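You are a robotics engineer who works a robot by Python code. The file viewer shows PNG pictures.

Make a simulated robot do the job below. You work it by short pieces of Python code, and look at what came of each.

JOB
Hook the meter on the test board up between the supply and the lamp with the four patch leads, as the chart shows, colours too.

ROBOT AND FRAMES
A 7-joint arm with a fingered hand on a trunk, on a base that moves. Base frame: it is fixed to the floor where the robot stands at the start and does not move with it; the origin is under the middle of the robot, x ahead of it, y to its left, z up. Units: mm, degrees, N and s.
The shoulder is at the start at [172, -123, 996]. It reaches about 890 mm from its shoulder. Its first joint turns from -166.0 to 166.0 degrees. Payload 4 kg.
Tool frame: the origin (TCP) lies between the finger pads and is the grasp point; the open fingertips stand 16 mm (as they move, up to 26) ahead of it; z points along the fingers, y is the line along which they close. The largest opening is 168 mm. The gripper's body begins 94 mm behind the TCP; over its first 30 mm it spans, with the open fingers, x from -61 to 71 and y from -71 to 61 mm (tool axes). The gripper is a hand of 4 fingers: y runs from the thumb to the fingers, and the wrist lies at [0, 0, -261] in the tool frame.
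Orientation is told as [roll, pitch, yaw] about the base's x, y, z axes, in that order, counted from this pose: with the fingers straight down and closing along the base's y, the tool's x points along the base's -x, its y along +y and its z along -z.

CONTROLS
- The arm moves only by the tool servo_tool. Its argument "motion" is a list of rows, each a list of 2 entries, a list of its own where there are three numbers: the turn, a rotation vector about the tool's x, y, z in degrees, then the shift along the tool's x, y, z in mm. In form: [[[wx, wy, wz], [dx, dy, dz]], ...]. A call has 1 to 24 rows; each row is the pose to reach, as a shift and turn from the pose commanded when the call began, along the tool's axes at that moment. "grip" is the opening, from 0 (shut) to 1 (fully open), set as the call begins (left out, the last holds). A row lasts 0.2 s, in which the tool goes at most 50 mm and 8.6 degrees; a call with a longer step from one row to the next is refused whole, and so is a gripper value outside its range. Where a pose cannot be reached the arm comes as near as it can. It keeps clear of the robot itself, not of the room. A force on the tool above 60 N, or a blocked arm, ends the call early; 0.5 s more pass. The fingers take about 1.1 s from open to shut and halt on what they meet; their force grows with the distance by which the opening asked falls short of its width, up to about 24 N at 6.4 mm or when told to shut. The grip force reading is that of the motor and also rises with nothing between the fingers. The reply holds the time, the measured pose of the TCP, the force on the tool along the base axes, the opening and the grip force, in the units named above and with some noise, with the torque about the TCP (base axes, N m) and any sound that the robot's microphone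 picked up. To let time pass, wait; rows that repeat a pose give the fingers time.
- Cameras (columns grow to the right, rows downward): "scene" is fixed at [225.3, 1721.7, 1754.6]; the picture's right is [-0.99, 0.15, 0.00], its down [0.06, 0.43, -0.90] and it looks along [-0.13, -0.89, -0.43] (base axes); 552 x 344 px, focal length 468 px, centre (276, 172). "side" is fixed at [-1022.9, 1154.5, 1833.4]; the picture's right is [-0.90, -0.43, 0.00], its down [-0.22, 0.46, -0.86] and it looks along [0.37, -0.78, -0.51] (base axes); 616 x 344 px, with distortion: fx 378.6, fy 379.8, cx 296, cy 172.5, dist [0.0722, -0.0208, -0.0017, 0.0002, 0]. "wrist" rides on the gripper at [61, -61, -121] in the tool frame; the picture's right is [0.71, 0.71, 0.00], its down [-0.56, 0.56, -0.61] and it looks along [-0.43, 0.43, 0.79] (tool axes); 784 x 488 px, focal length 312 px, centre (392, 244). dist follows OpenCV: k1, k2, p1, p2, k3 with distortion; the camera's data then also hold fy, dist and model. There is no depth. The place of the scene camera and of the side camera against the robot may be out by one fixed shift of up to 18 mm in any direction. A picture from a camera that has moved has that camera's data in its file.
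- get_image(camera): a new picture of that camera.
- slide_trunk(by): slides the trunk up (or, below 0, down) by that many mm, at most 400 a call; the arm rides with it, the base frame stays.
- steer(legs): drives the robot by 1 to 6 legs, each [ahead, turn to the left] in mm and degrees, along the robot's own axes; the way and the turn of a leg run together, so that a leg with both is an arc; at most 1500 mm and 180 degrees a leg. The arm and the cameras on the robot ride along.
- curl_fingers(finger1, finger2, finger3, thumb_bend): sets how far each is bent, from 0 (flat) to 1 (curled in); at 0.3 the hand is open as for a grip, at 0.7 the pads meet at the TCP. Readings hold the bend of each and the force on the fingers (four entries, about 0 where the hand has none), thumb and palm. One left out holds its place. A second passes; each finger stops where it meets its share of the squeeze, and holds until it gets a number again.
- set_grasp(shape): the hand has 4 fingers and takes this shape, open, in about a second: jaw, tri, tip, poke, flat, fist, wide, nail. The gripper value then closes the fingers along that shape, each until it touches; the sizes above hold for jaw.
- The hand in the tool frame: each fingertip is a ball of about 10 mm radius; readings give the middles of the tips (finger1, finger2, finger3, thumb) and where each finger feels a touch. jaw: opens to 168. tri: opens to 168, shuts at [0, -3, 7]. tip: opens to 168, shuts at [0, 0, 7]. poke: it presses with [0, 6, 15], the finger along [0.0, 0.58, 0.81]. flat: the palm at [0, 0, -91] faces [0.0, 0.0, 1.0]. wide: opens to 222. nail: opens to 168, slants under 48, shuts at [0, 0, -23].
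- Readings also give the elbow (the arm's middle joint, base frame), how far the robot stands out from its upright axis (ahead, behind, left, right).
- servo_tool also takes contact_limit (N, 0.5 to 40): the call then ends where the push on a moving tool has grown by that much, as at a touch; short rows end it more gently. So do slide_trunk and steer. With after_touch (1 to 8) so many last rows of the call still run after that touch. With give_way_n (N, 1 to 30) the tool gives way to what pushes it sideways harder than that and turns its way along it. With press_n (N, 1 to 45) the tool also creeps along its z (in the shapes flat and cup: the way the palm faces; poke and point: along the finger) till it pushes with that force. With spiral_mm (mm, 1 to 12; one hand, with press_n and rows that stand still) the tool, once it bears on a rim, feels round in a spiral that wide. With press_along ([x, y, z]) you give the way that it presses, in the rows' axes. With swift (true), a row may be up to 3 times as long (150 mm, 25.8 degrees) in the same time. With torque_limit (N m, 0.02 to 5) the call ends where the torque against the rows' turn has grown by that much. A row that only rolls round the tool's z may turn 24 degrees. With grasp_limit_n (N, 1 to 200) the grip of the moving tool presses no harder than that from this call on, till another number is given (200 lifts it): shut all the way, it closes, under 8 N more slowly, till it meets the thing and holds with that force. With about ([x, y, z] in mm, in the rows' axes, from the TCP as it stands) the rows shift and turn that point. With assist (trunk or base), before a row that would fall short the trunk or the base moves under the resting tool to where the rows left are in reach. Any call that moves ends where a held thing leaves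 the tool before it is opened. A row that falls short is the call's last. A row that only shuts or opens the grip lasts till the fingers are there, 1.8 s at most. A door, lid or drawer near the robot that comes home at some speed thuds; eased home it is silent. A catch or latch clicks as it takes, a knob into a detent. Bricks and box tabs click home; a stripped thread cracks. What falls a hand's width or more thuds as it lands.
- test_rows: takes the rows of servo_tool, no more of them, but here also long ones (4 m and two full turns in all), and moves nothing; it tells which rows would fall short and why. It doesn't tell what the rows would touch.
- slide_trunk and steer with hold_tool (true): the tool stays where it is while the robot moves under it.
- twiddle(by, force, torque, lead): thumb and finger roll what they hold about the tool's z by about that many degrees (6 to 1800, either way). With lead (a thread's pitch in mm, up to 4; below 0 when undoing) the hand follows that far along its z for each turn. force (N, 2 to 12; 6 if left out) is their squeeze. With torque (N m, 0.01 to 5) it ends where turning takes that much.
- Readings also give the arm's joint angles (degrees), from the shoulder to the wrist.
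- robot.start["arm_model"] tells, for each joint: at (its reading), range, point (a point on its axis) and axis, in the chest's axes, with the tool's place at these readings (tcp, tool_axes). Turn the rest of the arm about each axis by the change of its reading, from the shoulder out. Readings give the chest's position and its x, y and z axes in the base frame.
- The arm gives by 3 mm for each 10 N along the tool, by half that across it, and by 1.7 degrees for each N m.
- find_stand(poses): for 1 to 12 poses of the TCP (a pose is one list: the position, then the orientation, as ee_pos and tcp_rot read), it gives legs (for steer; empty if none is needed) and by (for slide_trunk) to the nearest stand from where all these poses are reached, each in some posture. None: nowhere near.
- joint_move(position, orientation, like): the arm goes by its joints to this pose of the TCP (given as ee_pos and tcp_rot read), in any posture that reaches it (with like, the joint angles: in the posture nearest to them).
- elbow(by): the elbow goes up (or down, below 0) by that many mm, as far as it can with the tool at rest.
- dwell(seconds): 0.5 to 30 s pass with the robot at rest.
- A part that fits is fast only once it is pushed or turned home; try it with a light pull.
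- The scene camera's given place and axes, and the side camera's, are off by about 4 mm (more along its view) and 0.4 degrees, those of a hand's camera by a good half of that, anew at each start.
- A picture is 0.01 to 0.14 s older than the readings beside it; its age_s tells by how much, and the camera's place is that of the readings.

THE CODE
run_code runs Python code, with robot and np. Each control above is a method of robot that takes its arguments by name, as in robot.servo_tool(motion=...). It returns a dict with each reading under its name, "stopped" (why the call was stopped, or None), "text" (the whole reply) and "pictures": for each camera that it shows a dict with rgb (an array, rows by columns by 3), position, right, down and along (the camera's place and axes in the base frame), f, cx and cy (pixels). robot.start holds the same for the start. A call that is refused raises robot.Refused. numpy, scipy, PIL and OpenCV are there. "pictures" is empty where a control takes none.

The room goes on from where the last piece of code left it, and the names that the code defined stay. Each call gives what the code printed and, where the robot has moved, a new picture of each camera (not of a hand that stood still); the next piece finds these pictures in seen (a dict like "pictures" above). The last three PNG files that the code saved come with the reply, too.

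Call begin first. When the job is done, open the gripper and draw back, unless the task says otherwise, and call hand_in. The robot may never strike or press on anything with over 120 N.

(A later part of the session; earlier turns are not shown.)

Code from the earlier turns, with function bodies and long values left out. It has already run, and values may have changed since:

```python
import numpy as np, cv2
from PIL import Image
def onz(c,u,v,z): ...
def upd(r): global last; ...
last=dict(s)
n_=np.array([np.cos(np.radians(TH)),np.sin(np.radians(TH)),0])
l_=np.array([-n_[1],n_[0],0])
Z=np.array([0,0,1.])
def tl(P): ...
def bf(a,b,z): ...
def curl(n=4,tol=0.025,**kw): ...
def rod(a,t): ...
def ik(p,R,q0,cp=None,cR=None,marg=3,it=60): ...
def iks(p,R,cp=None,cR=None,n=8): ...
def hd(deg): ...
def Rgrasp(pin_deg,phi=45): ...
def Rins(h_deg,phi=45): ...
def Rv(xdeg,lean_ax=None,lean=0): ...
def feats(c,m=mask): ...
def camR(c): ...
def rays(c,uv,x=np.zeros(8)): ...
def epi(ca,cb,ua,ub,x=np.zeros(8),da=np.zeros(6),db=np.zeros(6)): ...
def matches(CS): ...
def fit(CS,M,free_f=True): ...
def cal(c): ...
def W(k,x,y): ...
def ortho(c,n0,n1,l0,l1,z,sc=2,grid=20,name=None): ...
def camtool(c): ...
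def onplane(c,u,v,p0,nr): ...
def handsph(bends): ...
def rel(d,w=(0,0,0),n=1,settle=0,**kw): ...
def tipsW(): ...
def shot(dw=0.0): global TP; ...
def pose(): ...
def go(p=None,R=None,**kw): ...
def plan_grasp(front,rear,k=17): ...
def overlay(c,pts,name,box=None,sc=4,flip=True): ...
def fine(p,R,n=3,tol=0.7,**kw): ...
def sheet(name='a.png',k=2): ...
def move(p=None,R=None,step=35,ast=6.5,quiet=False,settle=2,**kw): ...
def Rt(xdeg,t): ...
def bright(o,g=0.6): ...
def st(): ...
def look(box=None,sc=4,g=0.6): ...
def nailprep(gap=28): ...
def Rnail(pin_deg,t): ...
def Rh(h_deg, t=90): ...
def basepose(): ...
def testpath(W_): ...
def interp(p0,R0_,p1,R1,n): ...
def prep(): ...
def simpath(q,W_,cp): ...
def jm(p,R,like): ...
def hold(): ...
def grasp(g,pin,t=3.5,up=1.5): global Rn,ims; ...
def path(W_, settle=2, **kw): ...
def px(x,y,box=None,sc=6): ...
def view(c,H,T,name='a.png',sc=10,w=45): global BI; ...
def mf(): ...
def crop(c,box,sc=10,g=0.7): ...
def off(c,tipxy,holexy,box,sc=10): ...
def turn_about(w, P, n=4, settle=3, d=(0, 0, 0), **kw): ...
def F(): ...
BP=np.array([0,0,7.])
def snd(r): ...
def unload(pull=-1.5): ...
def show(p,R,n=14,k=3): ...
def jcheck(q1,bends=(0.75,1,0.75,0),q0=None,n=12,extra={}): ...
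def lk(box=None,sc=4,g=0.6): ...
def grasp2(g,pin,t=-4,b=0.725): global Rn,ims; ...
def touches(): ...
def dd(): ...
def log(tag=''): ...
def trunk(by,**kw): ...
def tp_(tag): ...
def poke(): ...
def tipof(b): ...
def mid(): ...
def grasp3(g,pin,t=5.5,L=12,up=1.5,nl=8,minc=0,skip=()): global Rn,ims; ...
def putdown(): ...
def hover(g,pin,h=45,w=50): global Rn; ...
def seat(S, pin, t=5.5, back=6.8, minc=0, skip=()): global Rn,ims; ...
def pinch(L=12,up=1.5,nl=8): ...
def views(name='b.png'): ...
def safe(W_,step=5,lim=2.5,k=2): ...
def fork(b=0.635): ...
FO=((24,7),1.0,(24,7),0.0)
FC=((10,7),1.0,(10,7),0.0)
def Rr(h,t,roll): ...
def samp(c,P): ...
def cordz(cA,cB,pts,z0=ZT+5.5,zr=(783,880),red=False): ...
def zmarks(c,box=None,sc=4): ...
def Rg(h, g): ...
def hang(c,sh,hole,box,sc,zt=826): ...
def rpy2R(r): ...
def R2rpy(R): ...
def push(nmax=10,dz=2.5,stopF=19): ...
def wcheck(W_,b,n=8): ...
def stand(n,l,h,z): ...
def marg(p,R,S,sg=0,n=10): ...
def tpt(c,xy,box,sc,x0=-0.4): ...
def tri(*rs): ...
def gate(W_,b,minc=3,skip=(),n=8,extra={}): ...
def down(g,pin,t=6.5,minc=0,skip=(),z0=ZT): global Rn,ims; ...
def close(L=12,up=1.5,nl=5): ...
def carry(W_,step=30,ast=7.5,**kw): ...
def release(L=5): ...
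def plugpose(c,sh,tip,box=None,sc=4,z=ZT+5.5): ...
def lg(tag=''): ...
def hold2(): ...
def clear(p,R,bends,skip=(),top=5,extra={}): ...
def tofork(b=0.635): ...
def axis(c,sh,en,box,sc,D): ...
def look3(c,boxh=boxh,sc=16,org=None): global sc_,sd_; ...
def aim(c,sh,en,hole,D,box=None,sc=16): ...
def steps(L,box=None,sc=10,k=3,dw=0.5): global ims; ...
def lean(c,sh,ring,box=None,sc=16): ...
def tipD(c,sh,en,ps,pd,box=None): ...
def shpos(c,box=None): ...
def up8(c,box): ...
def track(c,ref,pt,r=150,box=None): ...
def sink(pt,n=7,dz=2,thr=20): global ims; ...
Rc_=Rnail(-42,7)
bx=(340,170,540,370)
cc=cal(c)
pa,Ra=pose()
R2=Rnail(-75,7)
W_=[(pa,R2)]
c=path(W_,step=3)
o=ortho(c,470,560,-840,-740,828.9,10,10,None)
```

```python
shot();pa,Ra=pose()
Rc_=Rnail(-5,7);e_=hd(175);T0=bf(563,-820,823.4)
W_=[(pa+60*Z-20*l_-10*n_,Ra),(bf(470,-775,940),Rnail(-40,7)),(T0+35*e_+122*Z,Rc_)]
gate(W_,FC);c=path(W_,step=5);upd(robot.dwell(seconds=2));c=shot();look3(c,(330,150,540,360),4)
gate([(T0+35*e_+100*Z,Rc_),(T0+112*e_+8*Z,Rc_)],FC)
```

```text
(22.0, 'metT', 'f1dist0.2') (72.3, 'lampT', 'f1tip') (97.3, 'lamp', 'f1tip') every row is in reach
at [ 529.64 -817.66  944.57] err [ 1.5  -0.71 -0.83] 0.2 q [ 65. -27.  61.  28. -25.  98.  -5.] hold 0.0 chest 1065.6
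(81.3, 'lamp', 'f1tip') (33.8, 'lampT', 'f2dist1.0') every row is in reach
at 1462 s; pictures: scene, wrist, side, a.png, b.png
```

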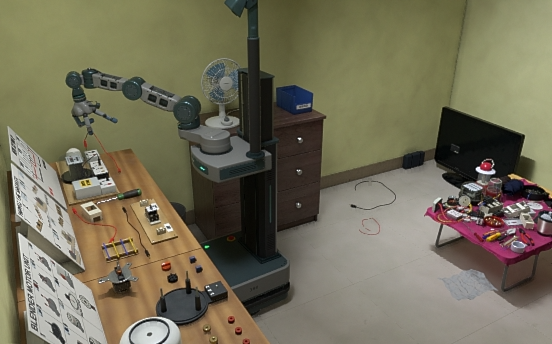

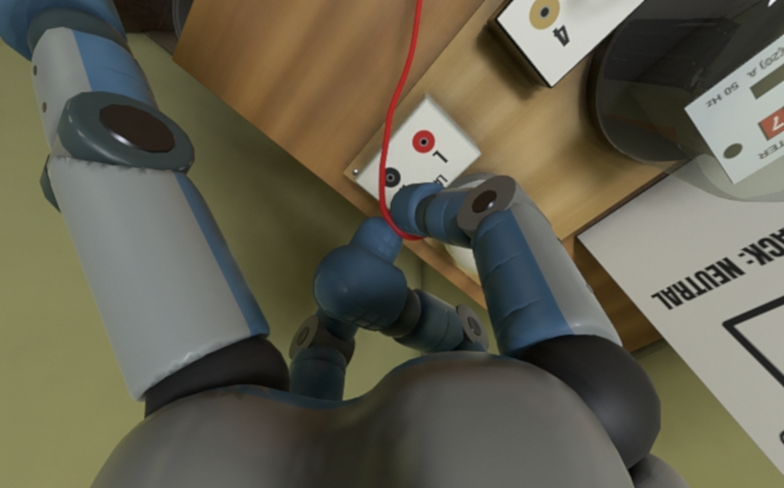

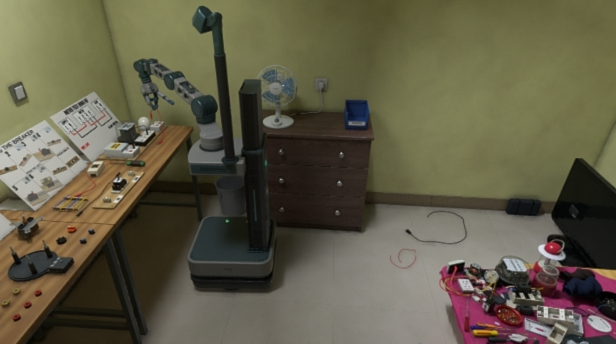

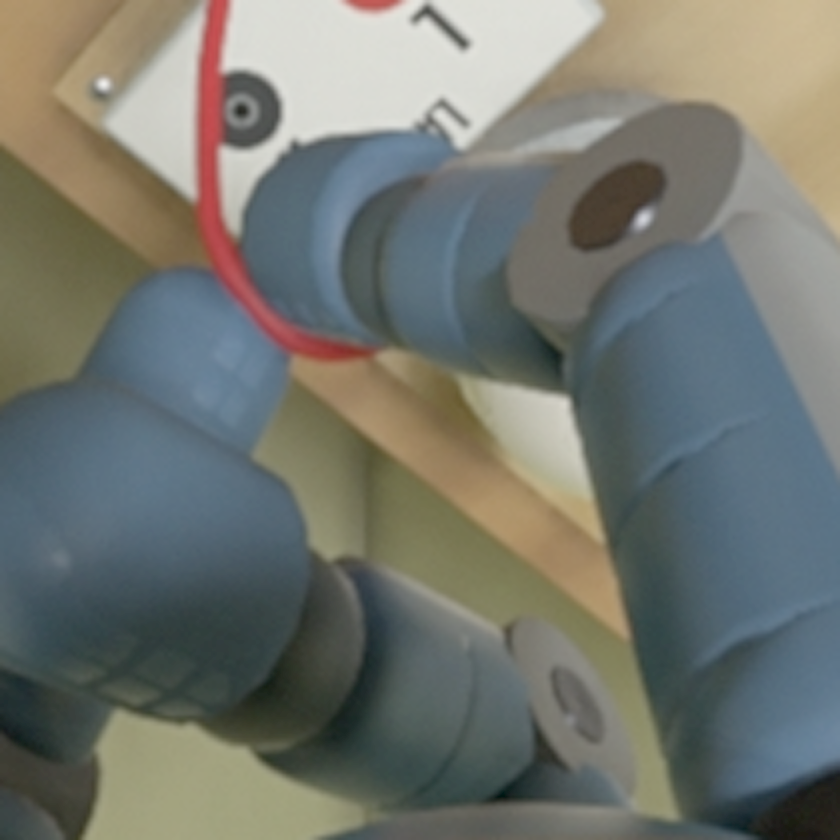

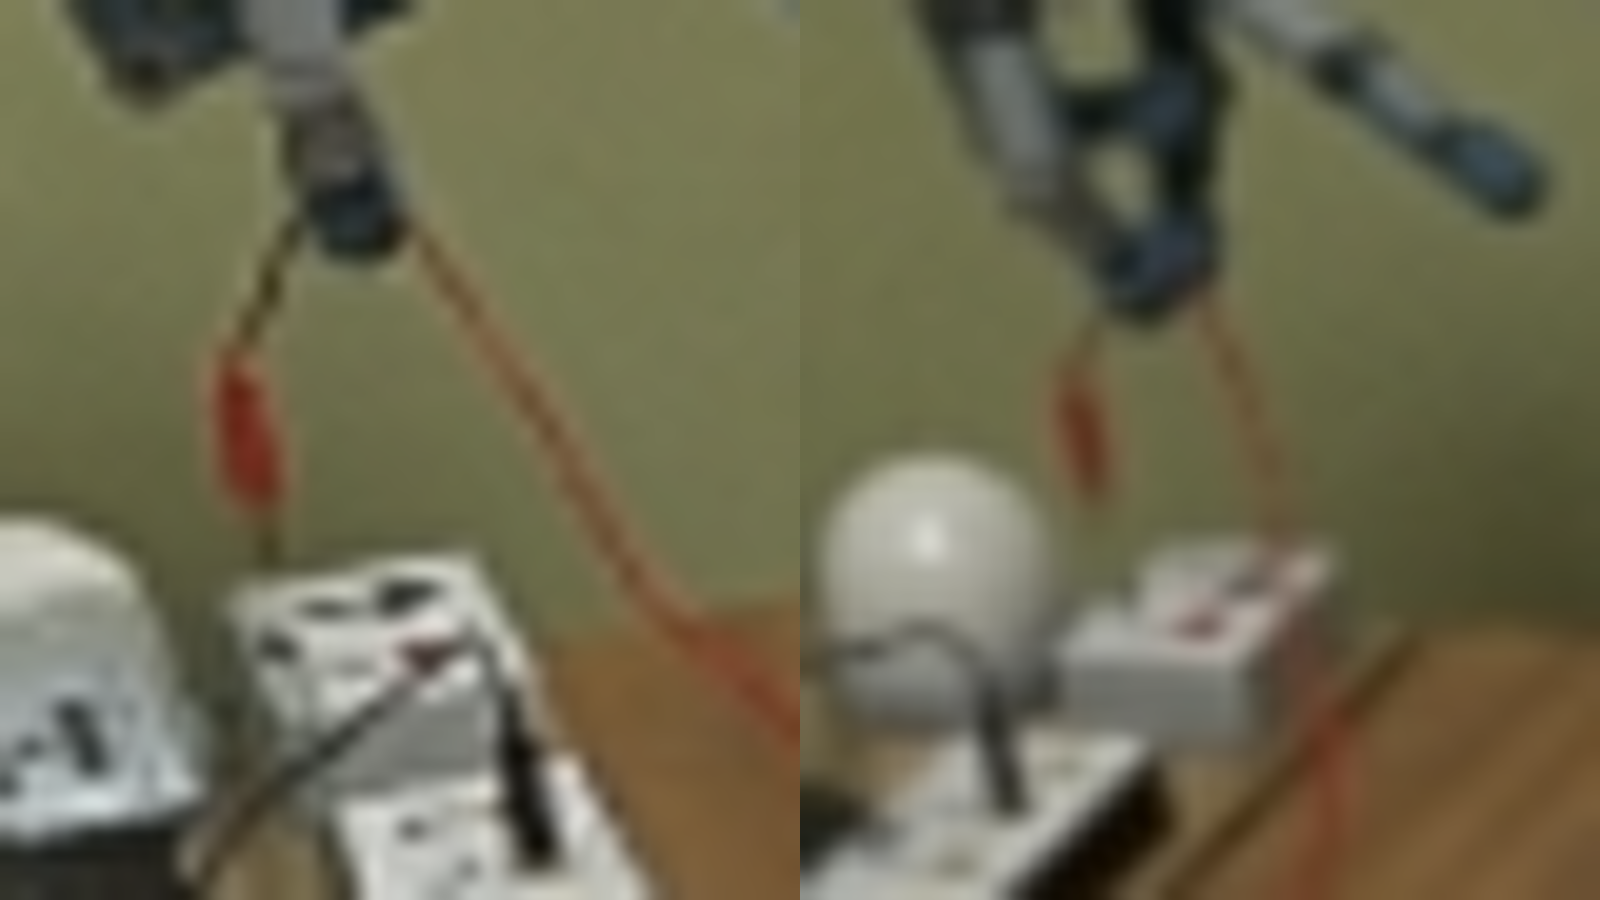

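```python
T0=bf(561,-819,823.4)
W_=[(T0+37*e_+104*Z,Rc_),(T0+46*e_+99*Z,Rc_),(T0+60*e_+90*Z,Rc_),(T0+83*e_+67*Z,Rc_),(T0+99*e_+38*Z,Rc_),(T0+107*e_+14*Z,Rc_)]
gate(W_,FC);ims=[]
for w in W_:
    c=path([w],step=4,settle=1);ims.append(crop(c,(340,150,560,370),2.7,0.6))
sheet('c.png',3)
o=ortho(c,470,570,-870,-770,828.9,10,10,None);Image.fromarray(bright(o,0.6)).save('a.png');Image.fromarray(crop(c,(380,220,520,360),7,0.55)).save('b.png')
```

```text
(87.0, 'lampT', 'f1tip') (82.0, 'lampT', 'f1tip') (73.4, 'lampT', 'f1tip') (57.8, 'lampT', 'f1tip') (46.8, 'lampT', 'f1tip') (38.5, 'lampT', 'f2dist1.0') every row is in reach
at [ 525.05 -817.62  926.41] err [ 0.91 -1.84 -0.99] 0.2 q [ 70. -33.  64.  26. -30.  97.  -0.] hold 0.0 chest 1065.6
at [ 515.83 -813.42  923.22] err [0.65 1.57 0.82] 0.3 q [ 75. -38.  64.  27. -32.  96.   3.] hold 0.1 chest 1065.6
at [ 500.62 -814.48  913.65] err [-0.6  -0.71  0.25] 0.2 q [ 81. -44.  65.  26. -36.  96.   6.] hold 0.0 chest 1065.6
at [ 477.34 -810.18  890.71] err [-0.97  1.59  0.31] 0.2 q [ 91. -55.  70.  23. -41.  95.  13.] hold 0.0 chest 1065.6
at [ 462.33 -811.86  861.35] err [-0.04 -1.49 -0.05] 0.3 q [ 97. -60.  76.  17. -45.  95.  16.] hold 0.0 chest 1065.6
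at [ 452.3  -809.66  836.29] err [-2.1   0.02 -1.11] 0.5 q [100. -63.  81.  11. -47.  95.  18.] hold 0.0 chest 1065.6
at 1473 s; pictures: scene, wrist, side, c.png, a.png, b.png
```

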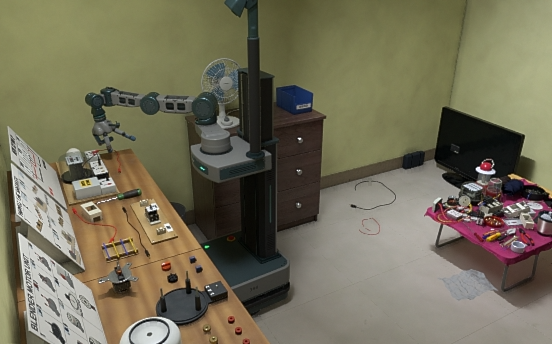

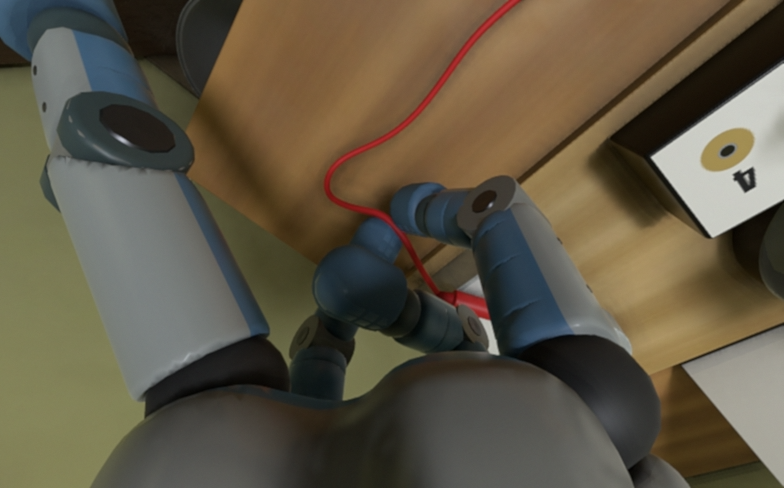

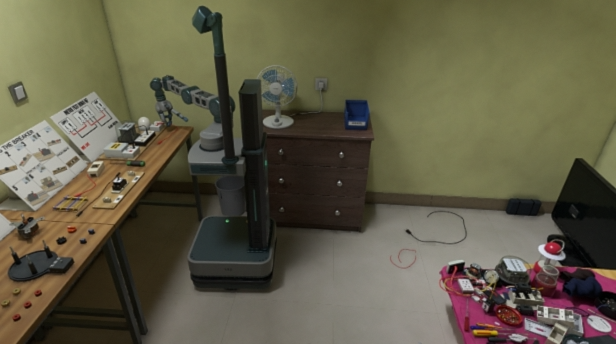

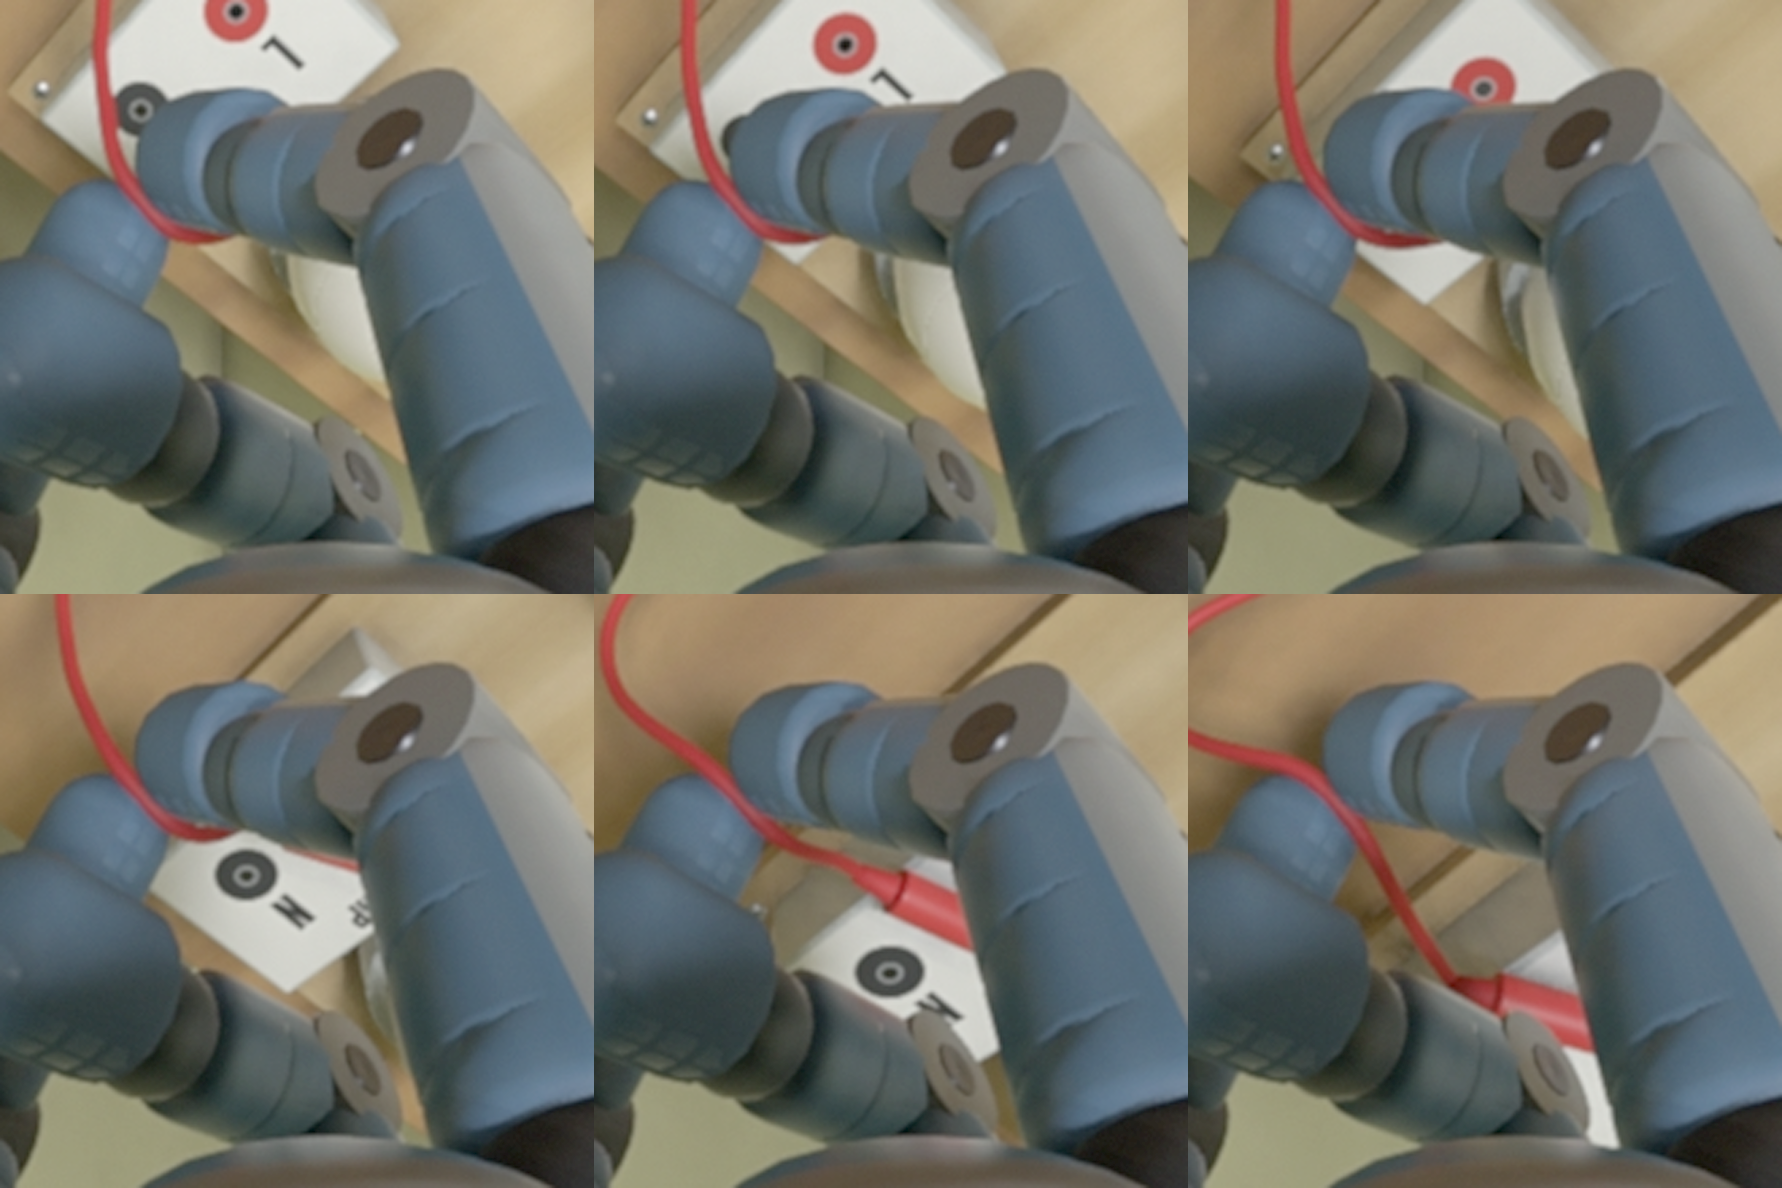

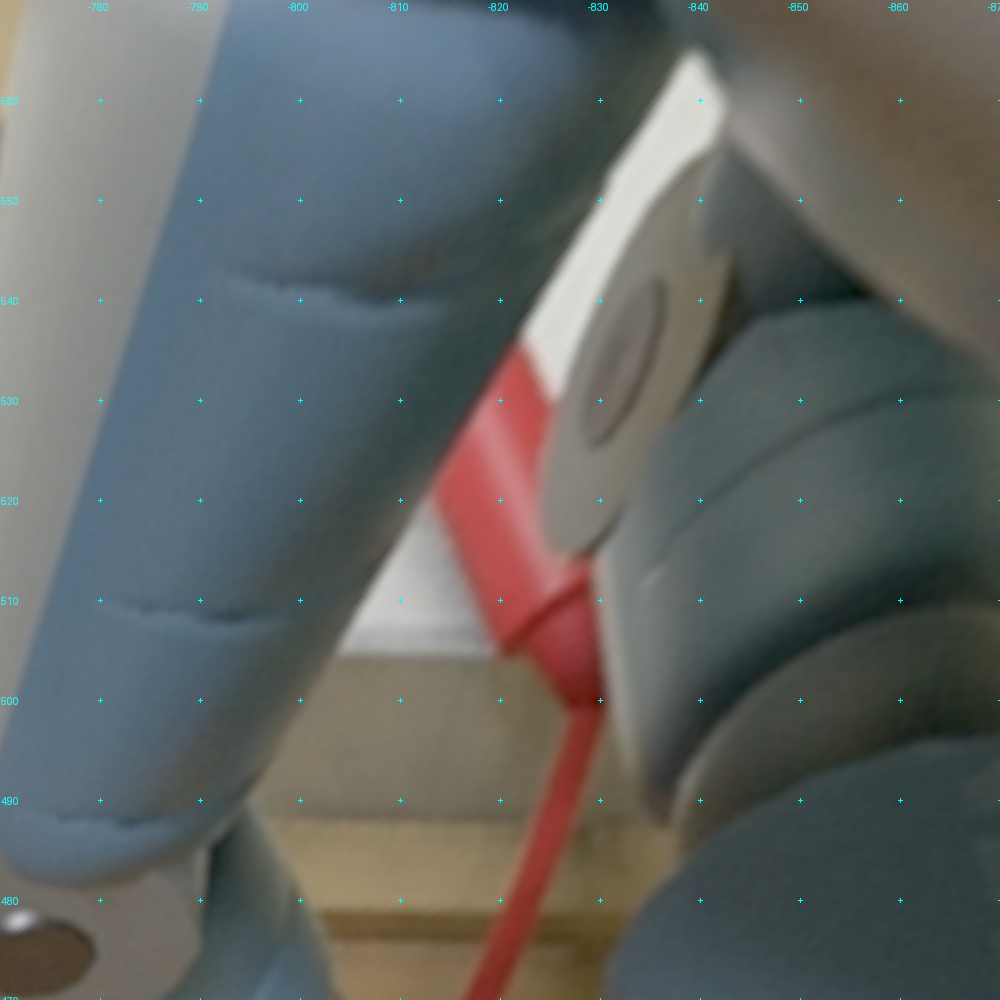

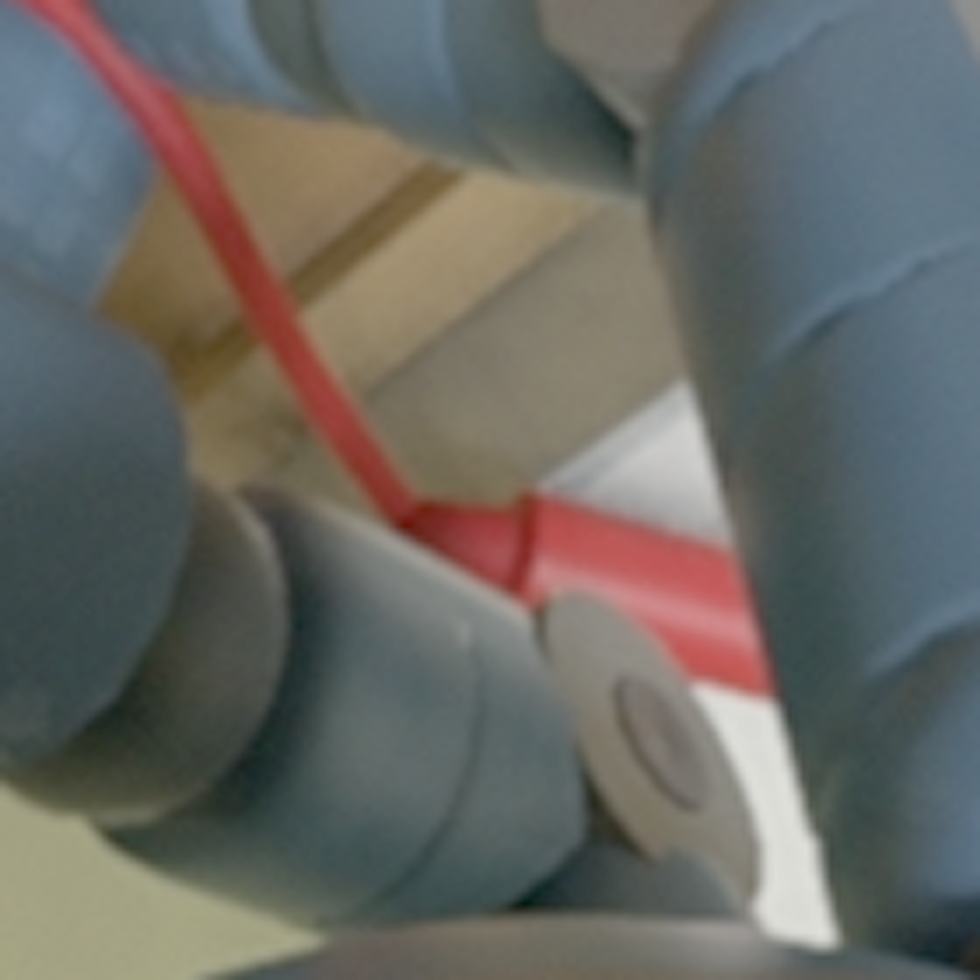

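```python
shot();rel(4.5*hd(160)-9*Z,n=4,settle=2);c=shot();print(tl(c['tp']));ims=[crop(c,(380,220,520,360),5,0.55)]
curl(finger1=0.63,finger3=0.63,tol=0.01);c=shot();ims.append(crop(c,(380,220,520,360),5,0.55))
trunk(40);c=shot();ims.append(crop(c,(380,190,520,330),5,0.55))
upd(robot.elbow(by=250));print(np.round(last['joint angles']));c=shot();ims.append(crop(c,(380,190,520,330),5,0.55));sheet('c.png')
o=ortho(c,450,570,-880,-760,828.9,8,10,None);Image.fromarray(bright(o,0.6)).save('a.png')
```

```text
[ 449.21 -808.11  827.94]
fingers gap 115.6 bend [0.63, 1.0, 0.63, 0.0] tips [[24.1, 0.1, 7.0], [0.3, -23.7, -51.9], [-24.1, 0.1, 7.4], [0.3, -125.9, -15.4]] gf 0.1 [0.0, 0.0, 0.1, 0.0, 0.0, 0.0]
[ 94. -54.  83.  12. -69.  94.  38.]
at 1478 s; pictures: scene, wrist, side, c.png, a.png
```

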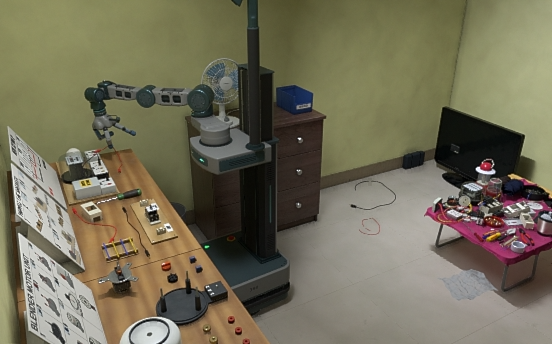

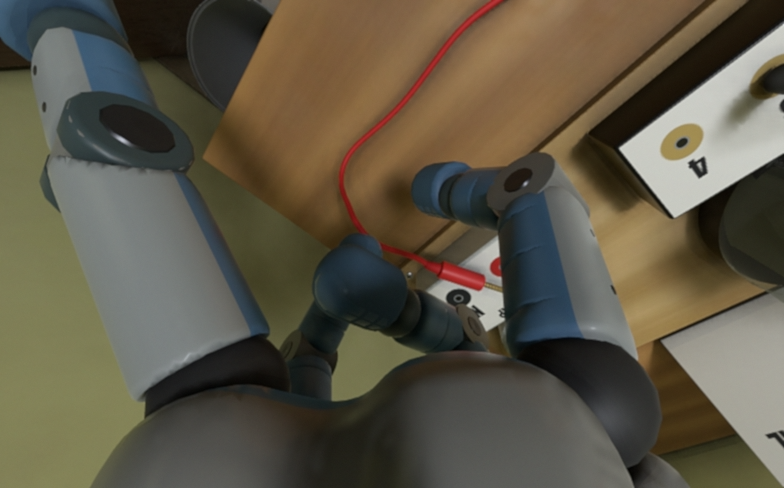

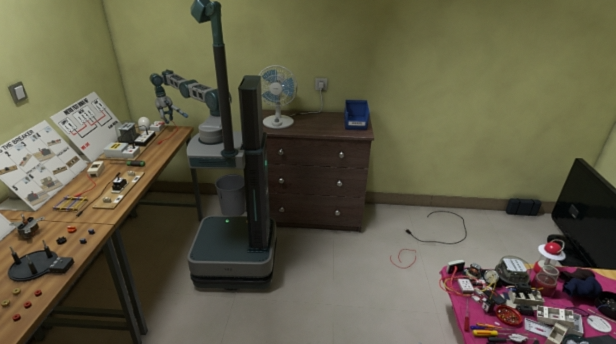

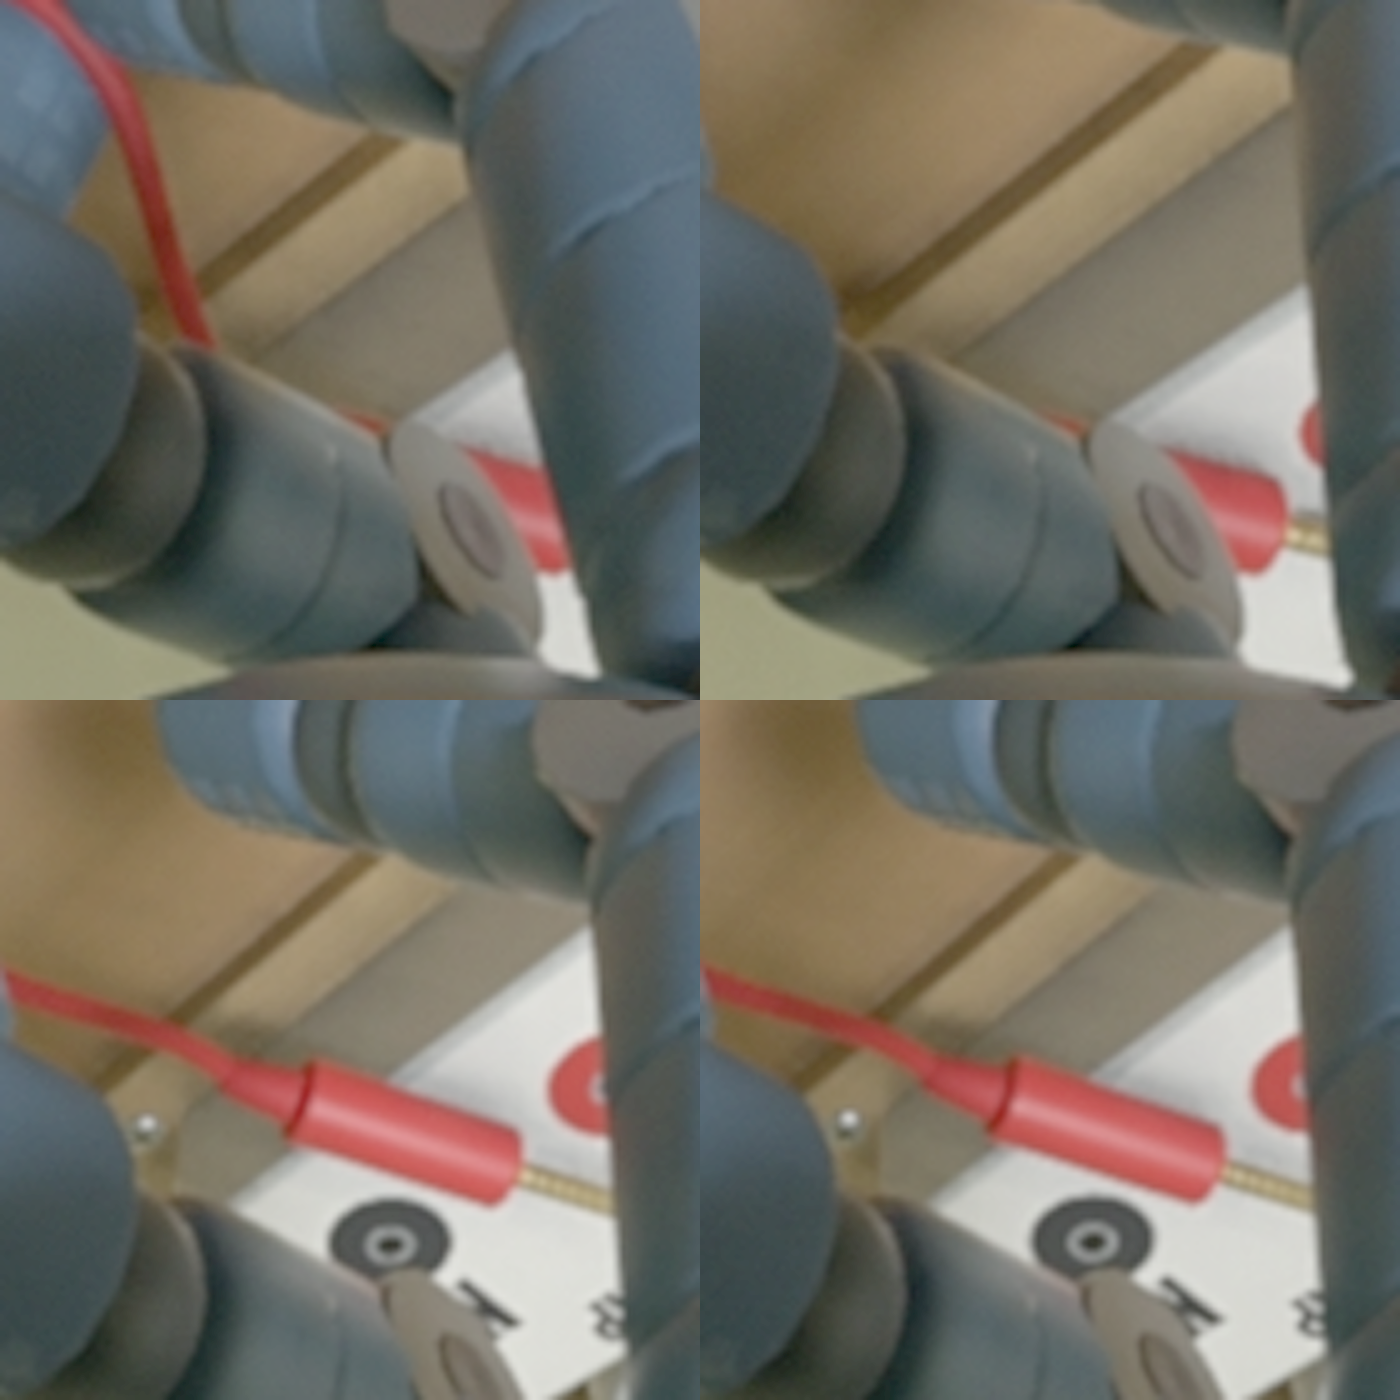

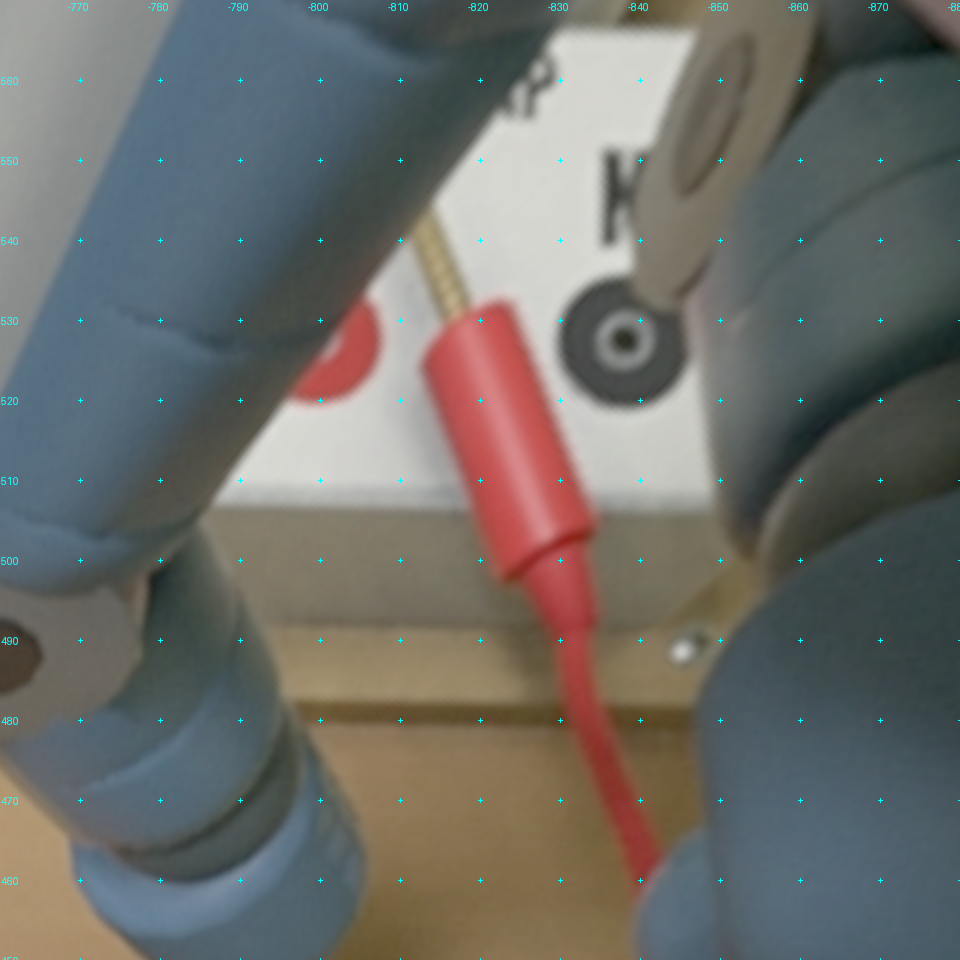

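```python
b=basepose();Rk=Rnail(12,7);pk=bf(496.5,-830,829)-Rk@BP
for nn in(b[0],-60,-100):
    print(round(nn),'pinch',[marg(pk,Rk,stand(nn,b[1],b[2],z),0,n=10) for z in(1000,1060)])
    for y in(0,-20):print('    push',y,[marg(bf(526,-801,868),Rh(y,88),stand(nn,b[1],b[2],z),1,n=10) for z in(1000,1060)])
```

```text
-21 pinch [(43, [42, 0, 44, 67, 18, 72, -69]), (50, [28, 20, 51, 67, 14, 65, -70])]
    push 0 [(12, [113, -57, 64, 94, -72, -33, 118]), (10, [113, -58, 77, 84, -74, -34, 115])]
    push -20 [(22, [108, -63, 57, 113, -62, -65, 120]), (21, [113, -69, 70, 101, -63, -67, 118])]
-60 pinch [(33, [42, -5, 57, 44, 37, 82, -83]), (44, [37, 5, 57, 55, 17, 71, -67])]
    push 0 [(13, [102, -48, 64, 94, -71, -34, 119]), (12, [104, -51, 77, 83, -72, -35, 117])]
    push -20 [(23, [95, -52, 56, 114, -61, -66, 121]), (5, [-9, 95, 78, 85, -79, -24, 110])]
-100 pinch [None, None]
    push 0 [(17, [95, -44, 65, 90, -67, -36, 123]), (15, [96, -45, 77, 80, -69, -37, 121])]
    push -20 [(25, [81, -38, 56, 113, -59, -66, 123]), (26, [88, -47, 69, 101, -58, -69, 123])]
at 1478 s; pictures: none, as the robot has not moved
```

```python
def repost(p,R,sg=0,bends=None,minc=25,like=None,n=10):
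    s=[(m,q) for m,q in iks(p,R,n=n) if q[6]*sg>=0]
    q0=np.array(last['joint angles']);best=s[0][0]
    s=sorted([(np.abs(q-(q0 if like is None else like)).sum(),m,q) for m,q in s if m>best-12],key=lambda x:x[0]);q=s[0][2]
    j=jcheck(q,bends or FO);print(q.round(),j);assert j[0][0]>minc
    return jm(p,R,q)
shot();rel(50*Z-20*n_,n=4,settle=1);shot()
repost(bf(470,-815,945),Rk,-1,like=np.array([42,0,44,67,18,72,-69]))
trunk(-60);c=shot()
W_=[(pk+30*Z,Rk)];gate(W_+[(pk+12*Z,Rk)],FO);c=path(W_,step=8);upd(robot.dwell(seconds=0.5));c=shot()
o=ortho(c,460,560,-880,-780,828.9,10,10,None);Image.fromarray(bright(o,0.6)).save('a.png')
```

```text
[ 42.   2.  36.  80.  15.  67. -66.] ((89.2, 'lampT', 'f3tip'), np.float64(0.33), [491.0, -801.0, 931.0])
jm [ 469.34 -816.98  945.06] [ 41.   2.  36.  80.  14.  67. -66.] None [121.7, -376.8, 1105.3]
(26.5, 'lampT', 'f3tip') (9.5, 'lampT', 'f3tip') every row is in reach
at [ 497.25 -830.13  866.38] err [-0.09 -0.3   0.43] 0.4 q [ 41.   1.  45.  69.  16.  70. -67.] hold 0.0 chest 1045.3
at 1486 s; pictures: scene, wrist, side, a.png
```

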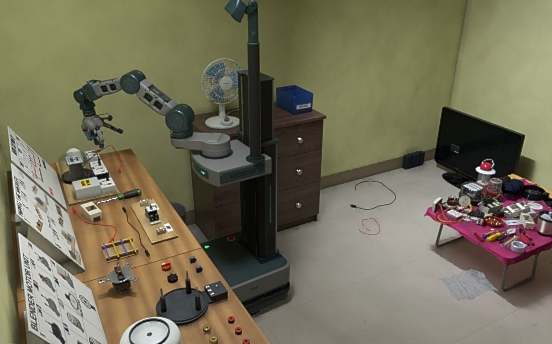

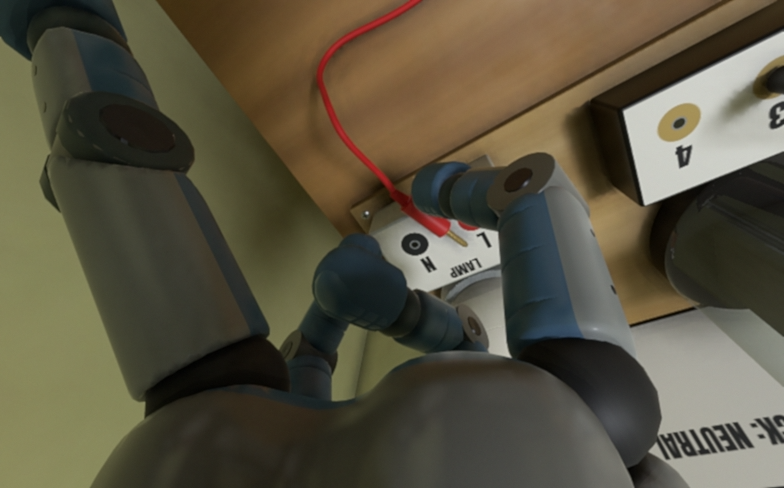

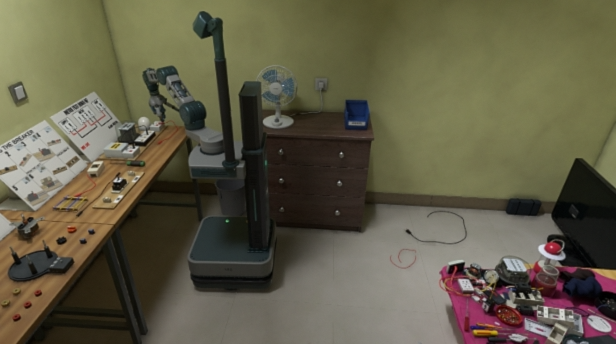

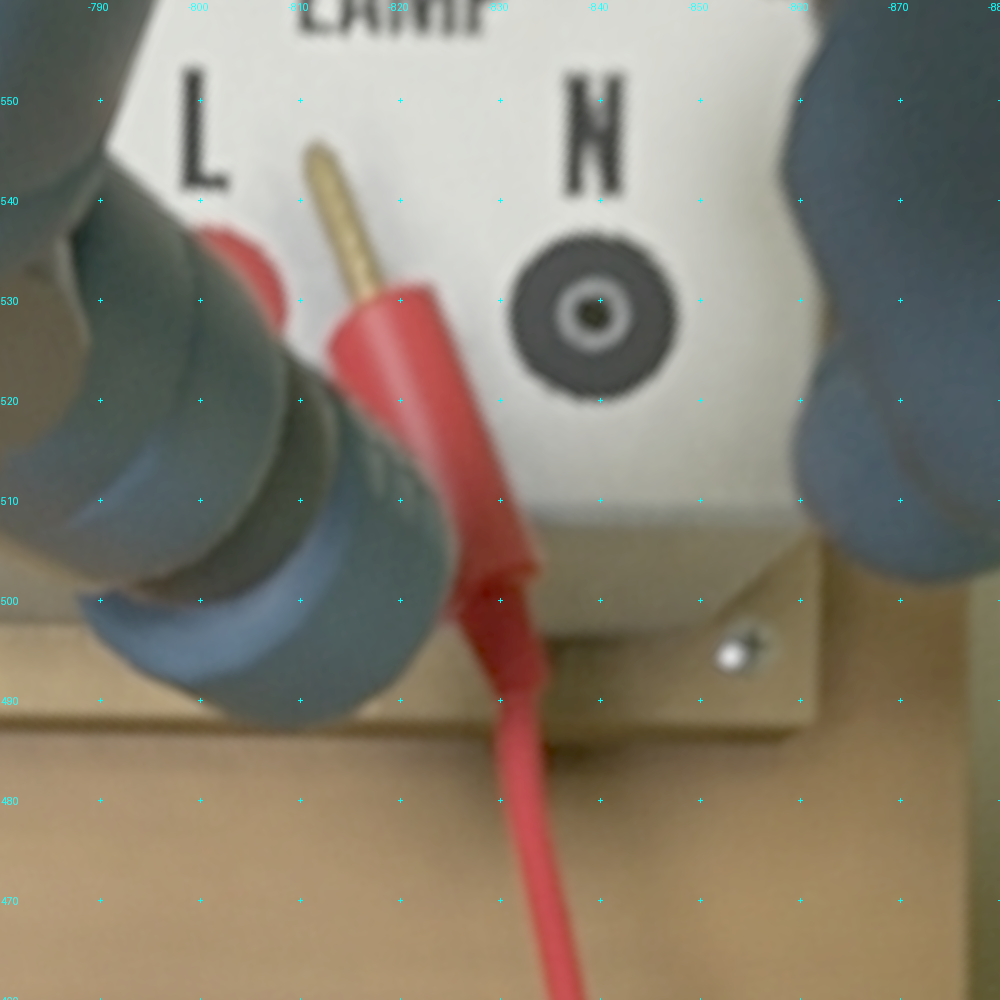

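```python
def forkpinch(S,pin,yaw,z=828.5,back=5.0,t=2,b=0.67,close_=True):
    global ims,Rk
    Rk=Rnail(yaw,t);G=bf(S[0],S[1],z)-back*hd(pin)
    curl(finger1=b,finger3=b,tol=0.01);shot()
    print(clear(G-Rk@BP,Rk,((16,7),1.0,(16,7),0.0),top=3))
    fine(G+20*Z-Rk@BP,Rk,tol=1.0,n=3)
    for k in range(3):
        c=shot();e=G-(c['tp']+c['tR']@BP);print('e along,across,z',round(e@hd(pin),1),round(e@hd(pin+90),1),round(e[2],1))
        if abs(e@hd(pin))<1.0 and abs(e@hd(pin+90))<1.5 or k==2:break
        rel(np.r_[e[:2],0],n=1,settle=2)
    zs=np.mean([shot()['tp'][2] for i in range(3)])+(c['tR']@BP)[2]
    r=trunk(z-zs,contact_limit=2);ims=[];c=lk();e=G-(c['tp']+c['tR']@BP);print(r['stopped'],'e',round(e@hd(pin),1),round(e@hd(pin+90),1),round(e[2],1))
    Image.fromarray(overlay(c,[c['tp']+c['tR']@np.array([0,y,7]) for y in(-15,-5,5,35,52.5)],None,(330,150,520,340),6)).save('b.png')
    return c
c=forkpinch((500.7,-828.8),21,17)
```

```text
fingers gap 114.3 bend [0.67, 1.0, 0.67, 0.0] tips [[16.5, -0.3, 7.9], [0.3, -23.7, -51.9], [-16.3, 0.3, 6.8], [0.3, -125.9, -15.4]] gf 0.0 [0.1, 0.0, 0.0, 0.0, 0.0, 0.0]
[(0.6, 'lampT', 'f3tip'), (30.1, 'board', 'f3tip'), (38.5, 'table', 'f1tip')]
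at [ 496.46 -830.04  855.5 ] err [0.2  0.48 0.01] F [0.1, 1.1, 0.0] q [ 42.   4.  42.  76.   4.  64. -64.] 
e along,across,z -0.3 -0.4 -20.0
  tips [[16.5, -0.3, 7.9], [0.3, -23.7, -51.9], [-16.3, 0.3, 6.8], [0.3, -125.9, -15.4]] ff [0.0, 0.0, 0.0, 0.0, 0.0] gf 0.1 F [-0.4, -0.1, 0.5] None 
  touch 
None e 0.6 1.0 -0.1
at 1489 s; pictures: scene, wrist, side, b.png
```

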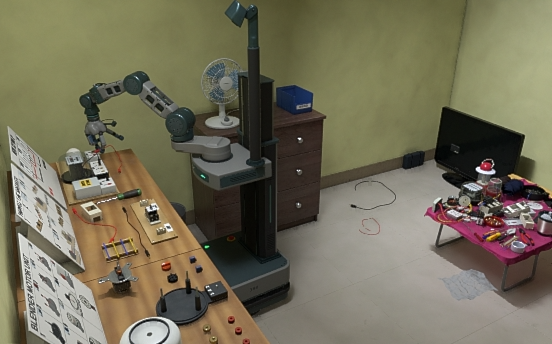

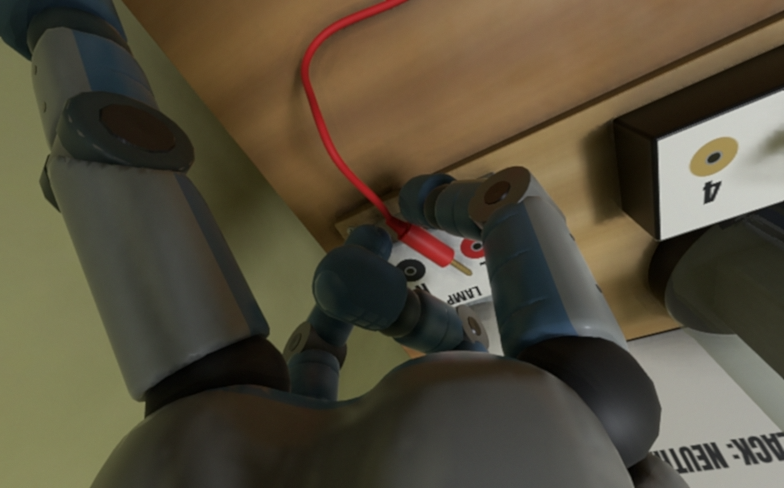

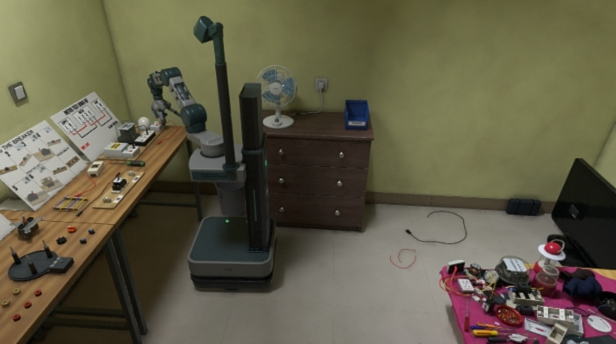

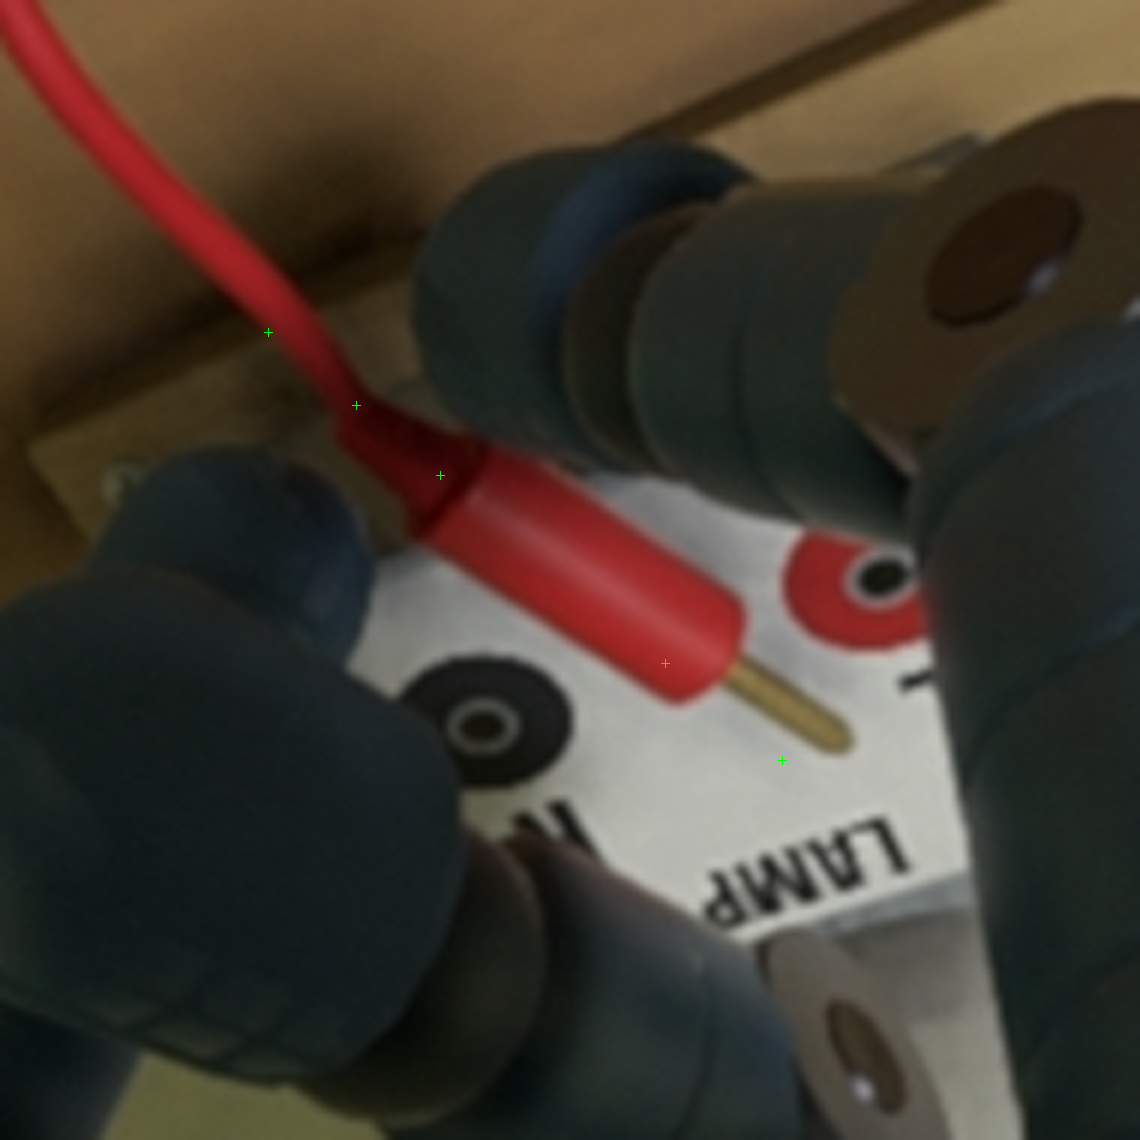

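```python
BK=(360,180,500,300)
def lk2():
    c=shot();st();ims.append(crop(c,BK,5,0.5));return c
ims=[]
curl(finger1=0.695,finger3=0.695,tol=0.01);upd(robot.curl_fingers(finger1=0.72,finger3=0.72));c=lk2()
trunk(4);c=lk2();trunk(11);c=lk2();upd(robot.dwell(seconds=2));c=lk2();sheet()
```

```text
fingers gap 113.2 bend [0.69, 1.0, 0.69, 0.0] tips [[11.4, 0.3, 6.3], [0.3, -23.7, -51.9], [-11.2, 0.1, 6.0], [0.3, -125.9, -15.4]] gf 1.2 [1.0, 0.0, 1.1, 0.0, 0.0, 0.0]
  tips [[9.9, -0.4, 6.6], [0.3, -23.7, -51.9], [-10.1, 0.0, 6.4], [0.3, -125.9, -15.4]] ff [6.3, 0.1, 6.0, 0.0, 0.0] gf 6.0 F [-0.6, 0.1, -0.6] [0.23, 0.18, -0.18] 
  touch [[3.1, 1.4, 5.2], -, [-2.5, 1.4, 5.2], -]
  tips [[10.6, -0.1, 6.8], [0.3, -23.7, -51.9], [-10.1, 0.0, 6.4], [0.3, -125.9, -15.4]] ff [6.4, 0.1, 6.0, 0.0, 0.0] gf 6.6 F [-0.4, -0.2, 0.1] None 
  touch [[3.1, 1.3, 5.9], -, [-2.6, 1.5, 4.1], -]
  tips [[10.6, -0.1, 6.8], [0.3, -23.7, -51.9], [-10.1, 0.0, 6.4], [0.3, -125.9, -15.4]] ff [6.3, 0.0, 6.0, 0.0, 0.0] gf 7.0 F [1.4, -0.4, 0.4] None 
  touch [[3.4, 0.3, 4.3], -, [-3.1, 0.8, 5.6], -]
  tips [[10.6, -0.1, 6.8], [0.3, -23.7, -51.9], [-10.1, 0.0, 6.4], [0.3, -125.9, -15.4]] ff [6.3, 0.0, 5.9, 0.0, 0.1] gf 6.1 F [-0.3, 0.4, 0.4] [0.15, -0.06, -0.09] 
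  touch [[3.2, 0.9, 5.1], -, [-3.1, 1.5, 5.4], -]
at 1495 s; pictures: scene, wrist, side, a.png
```

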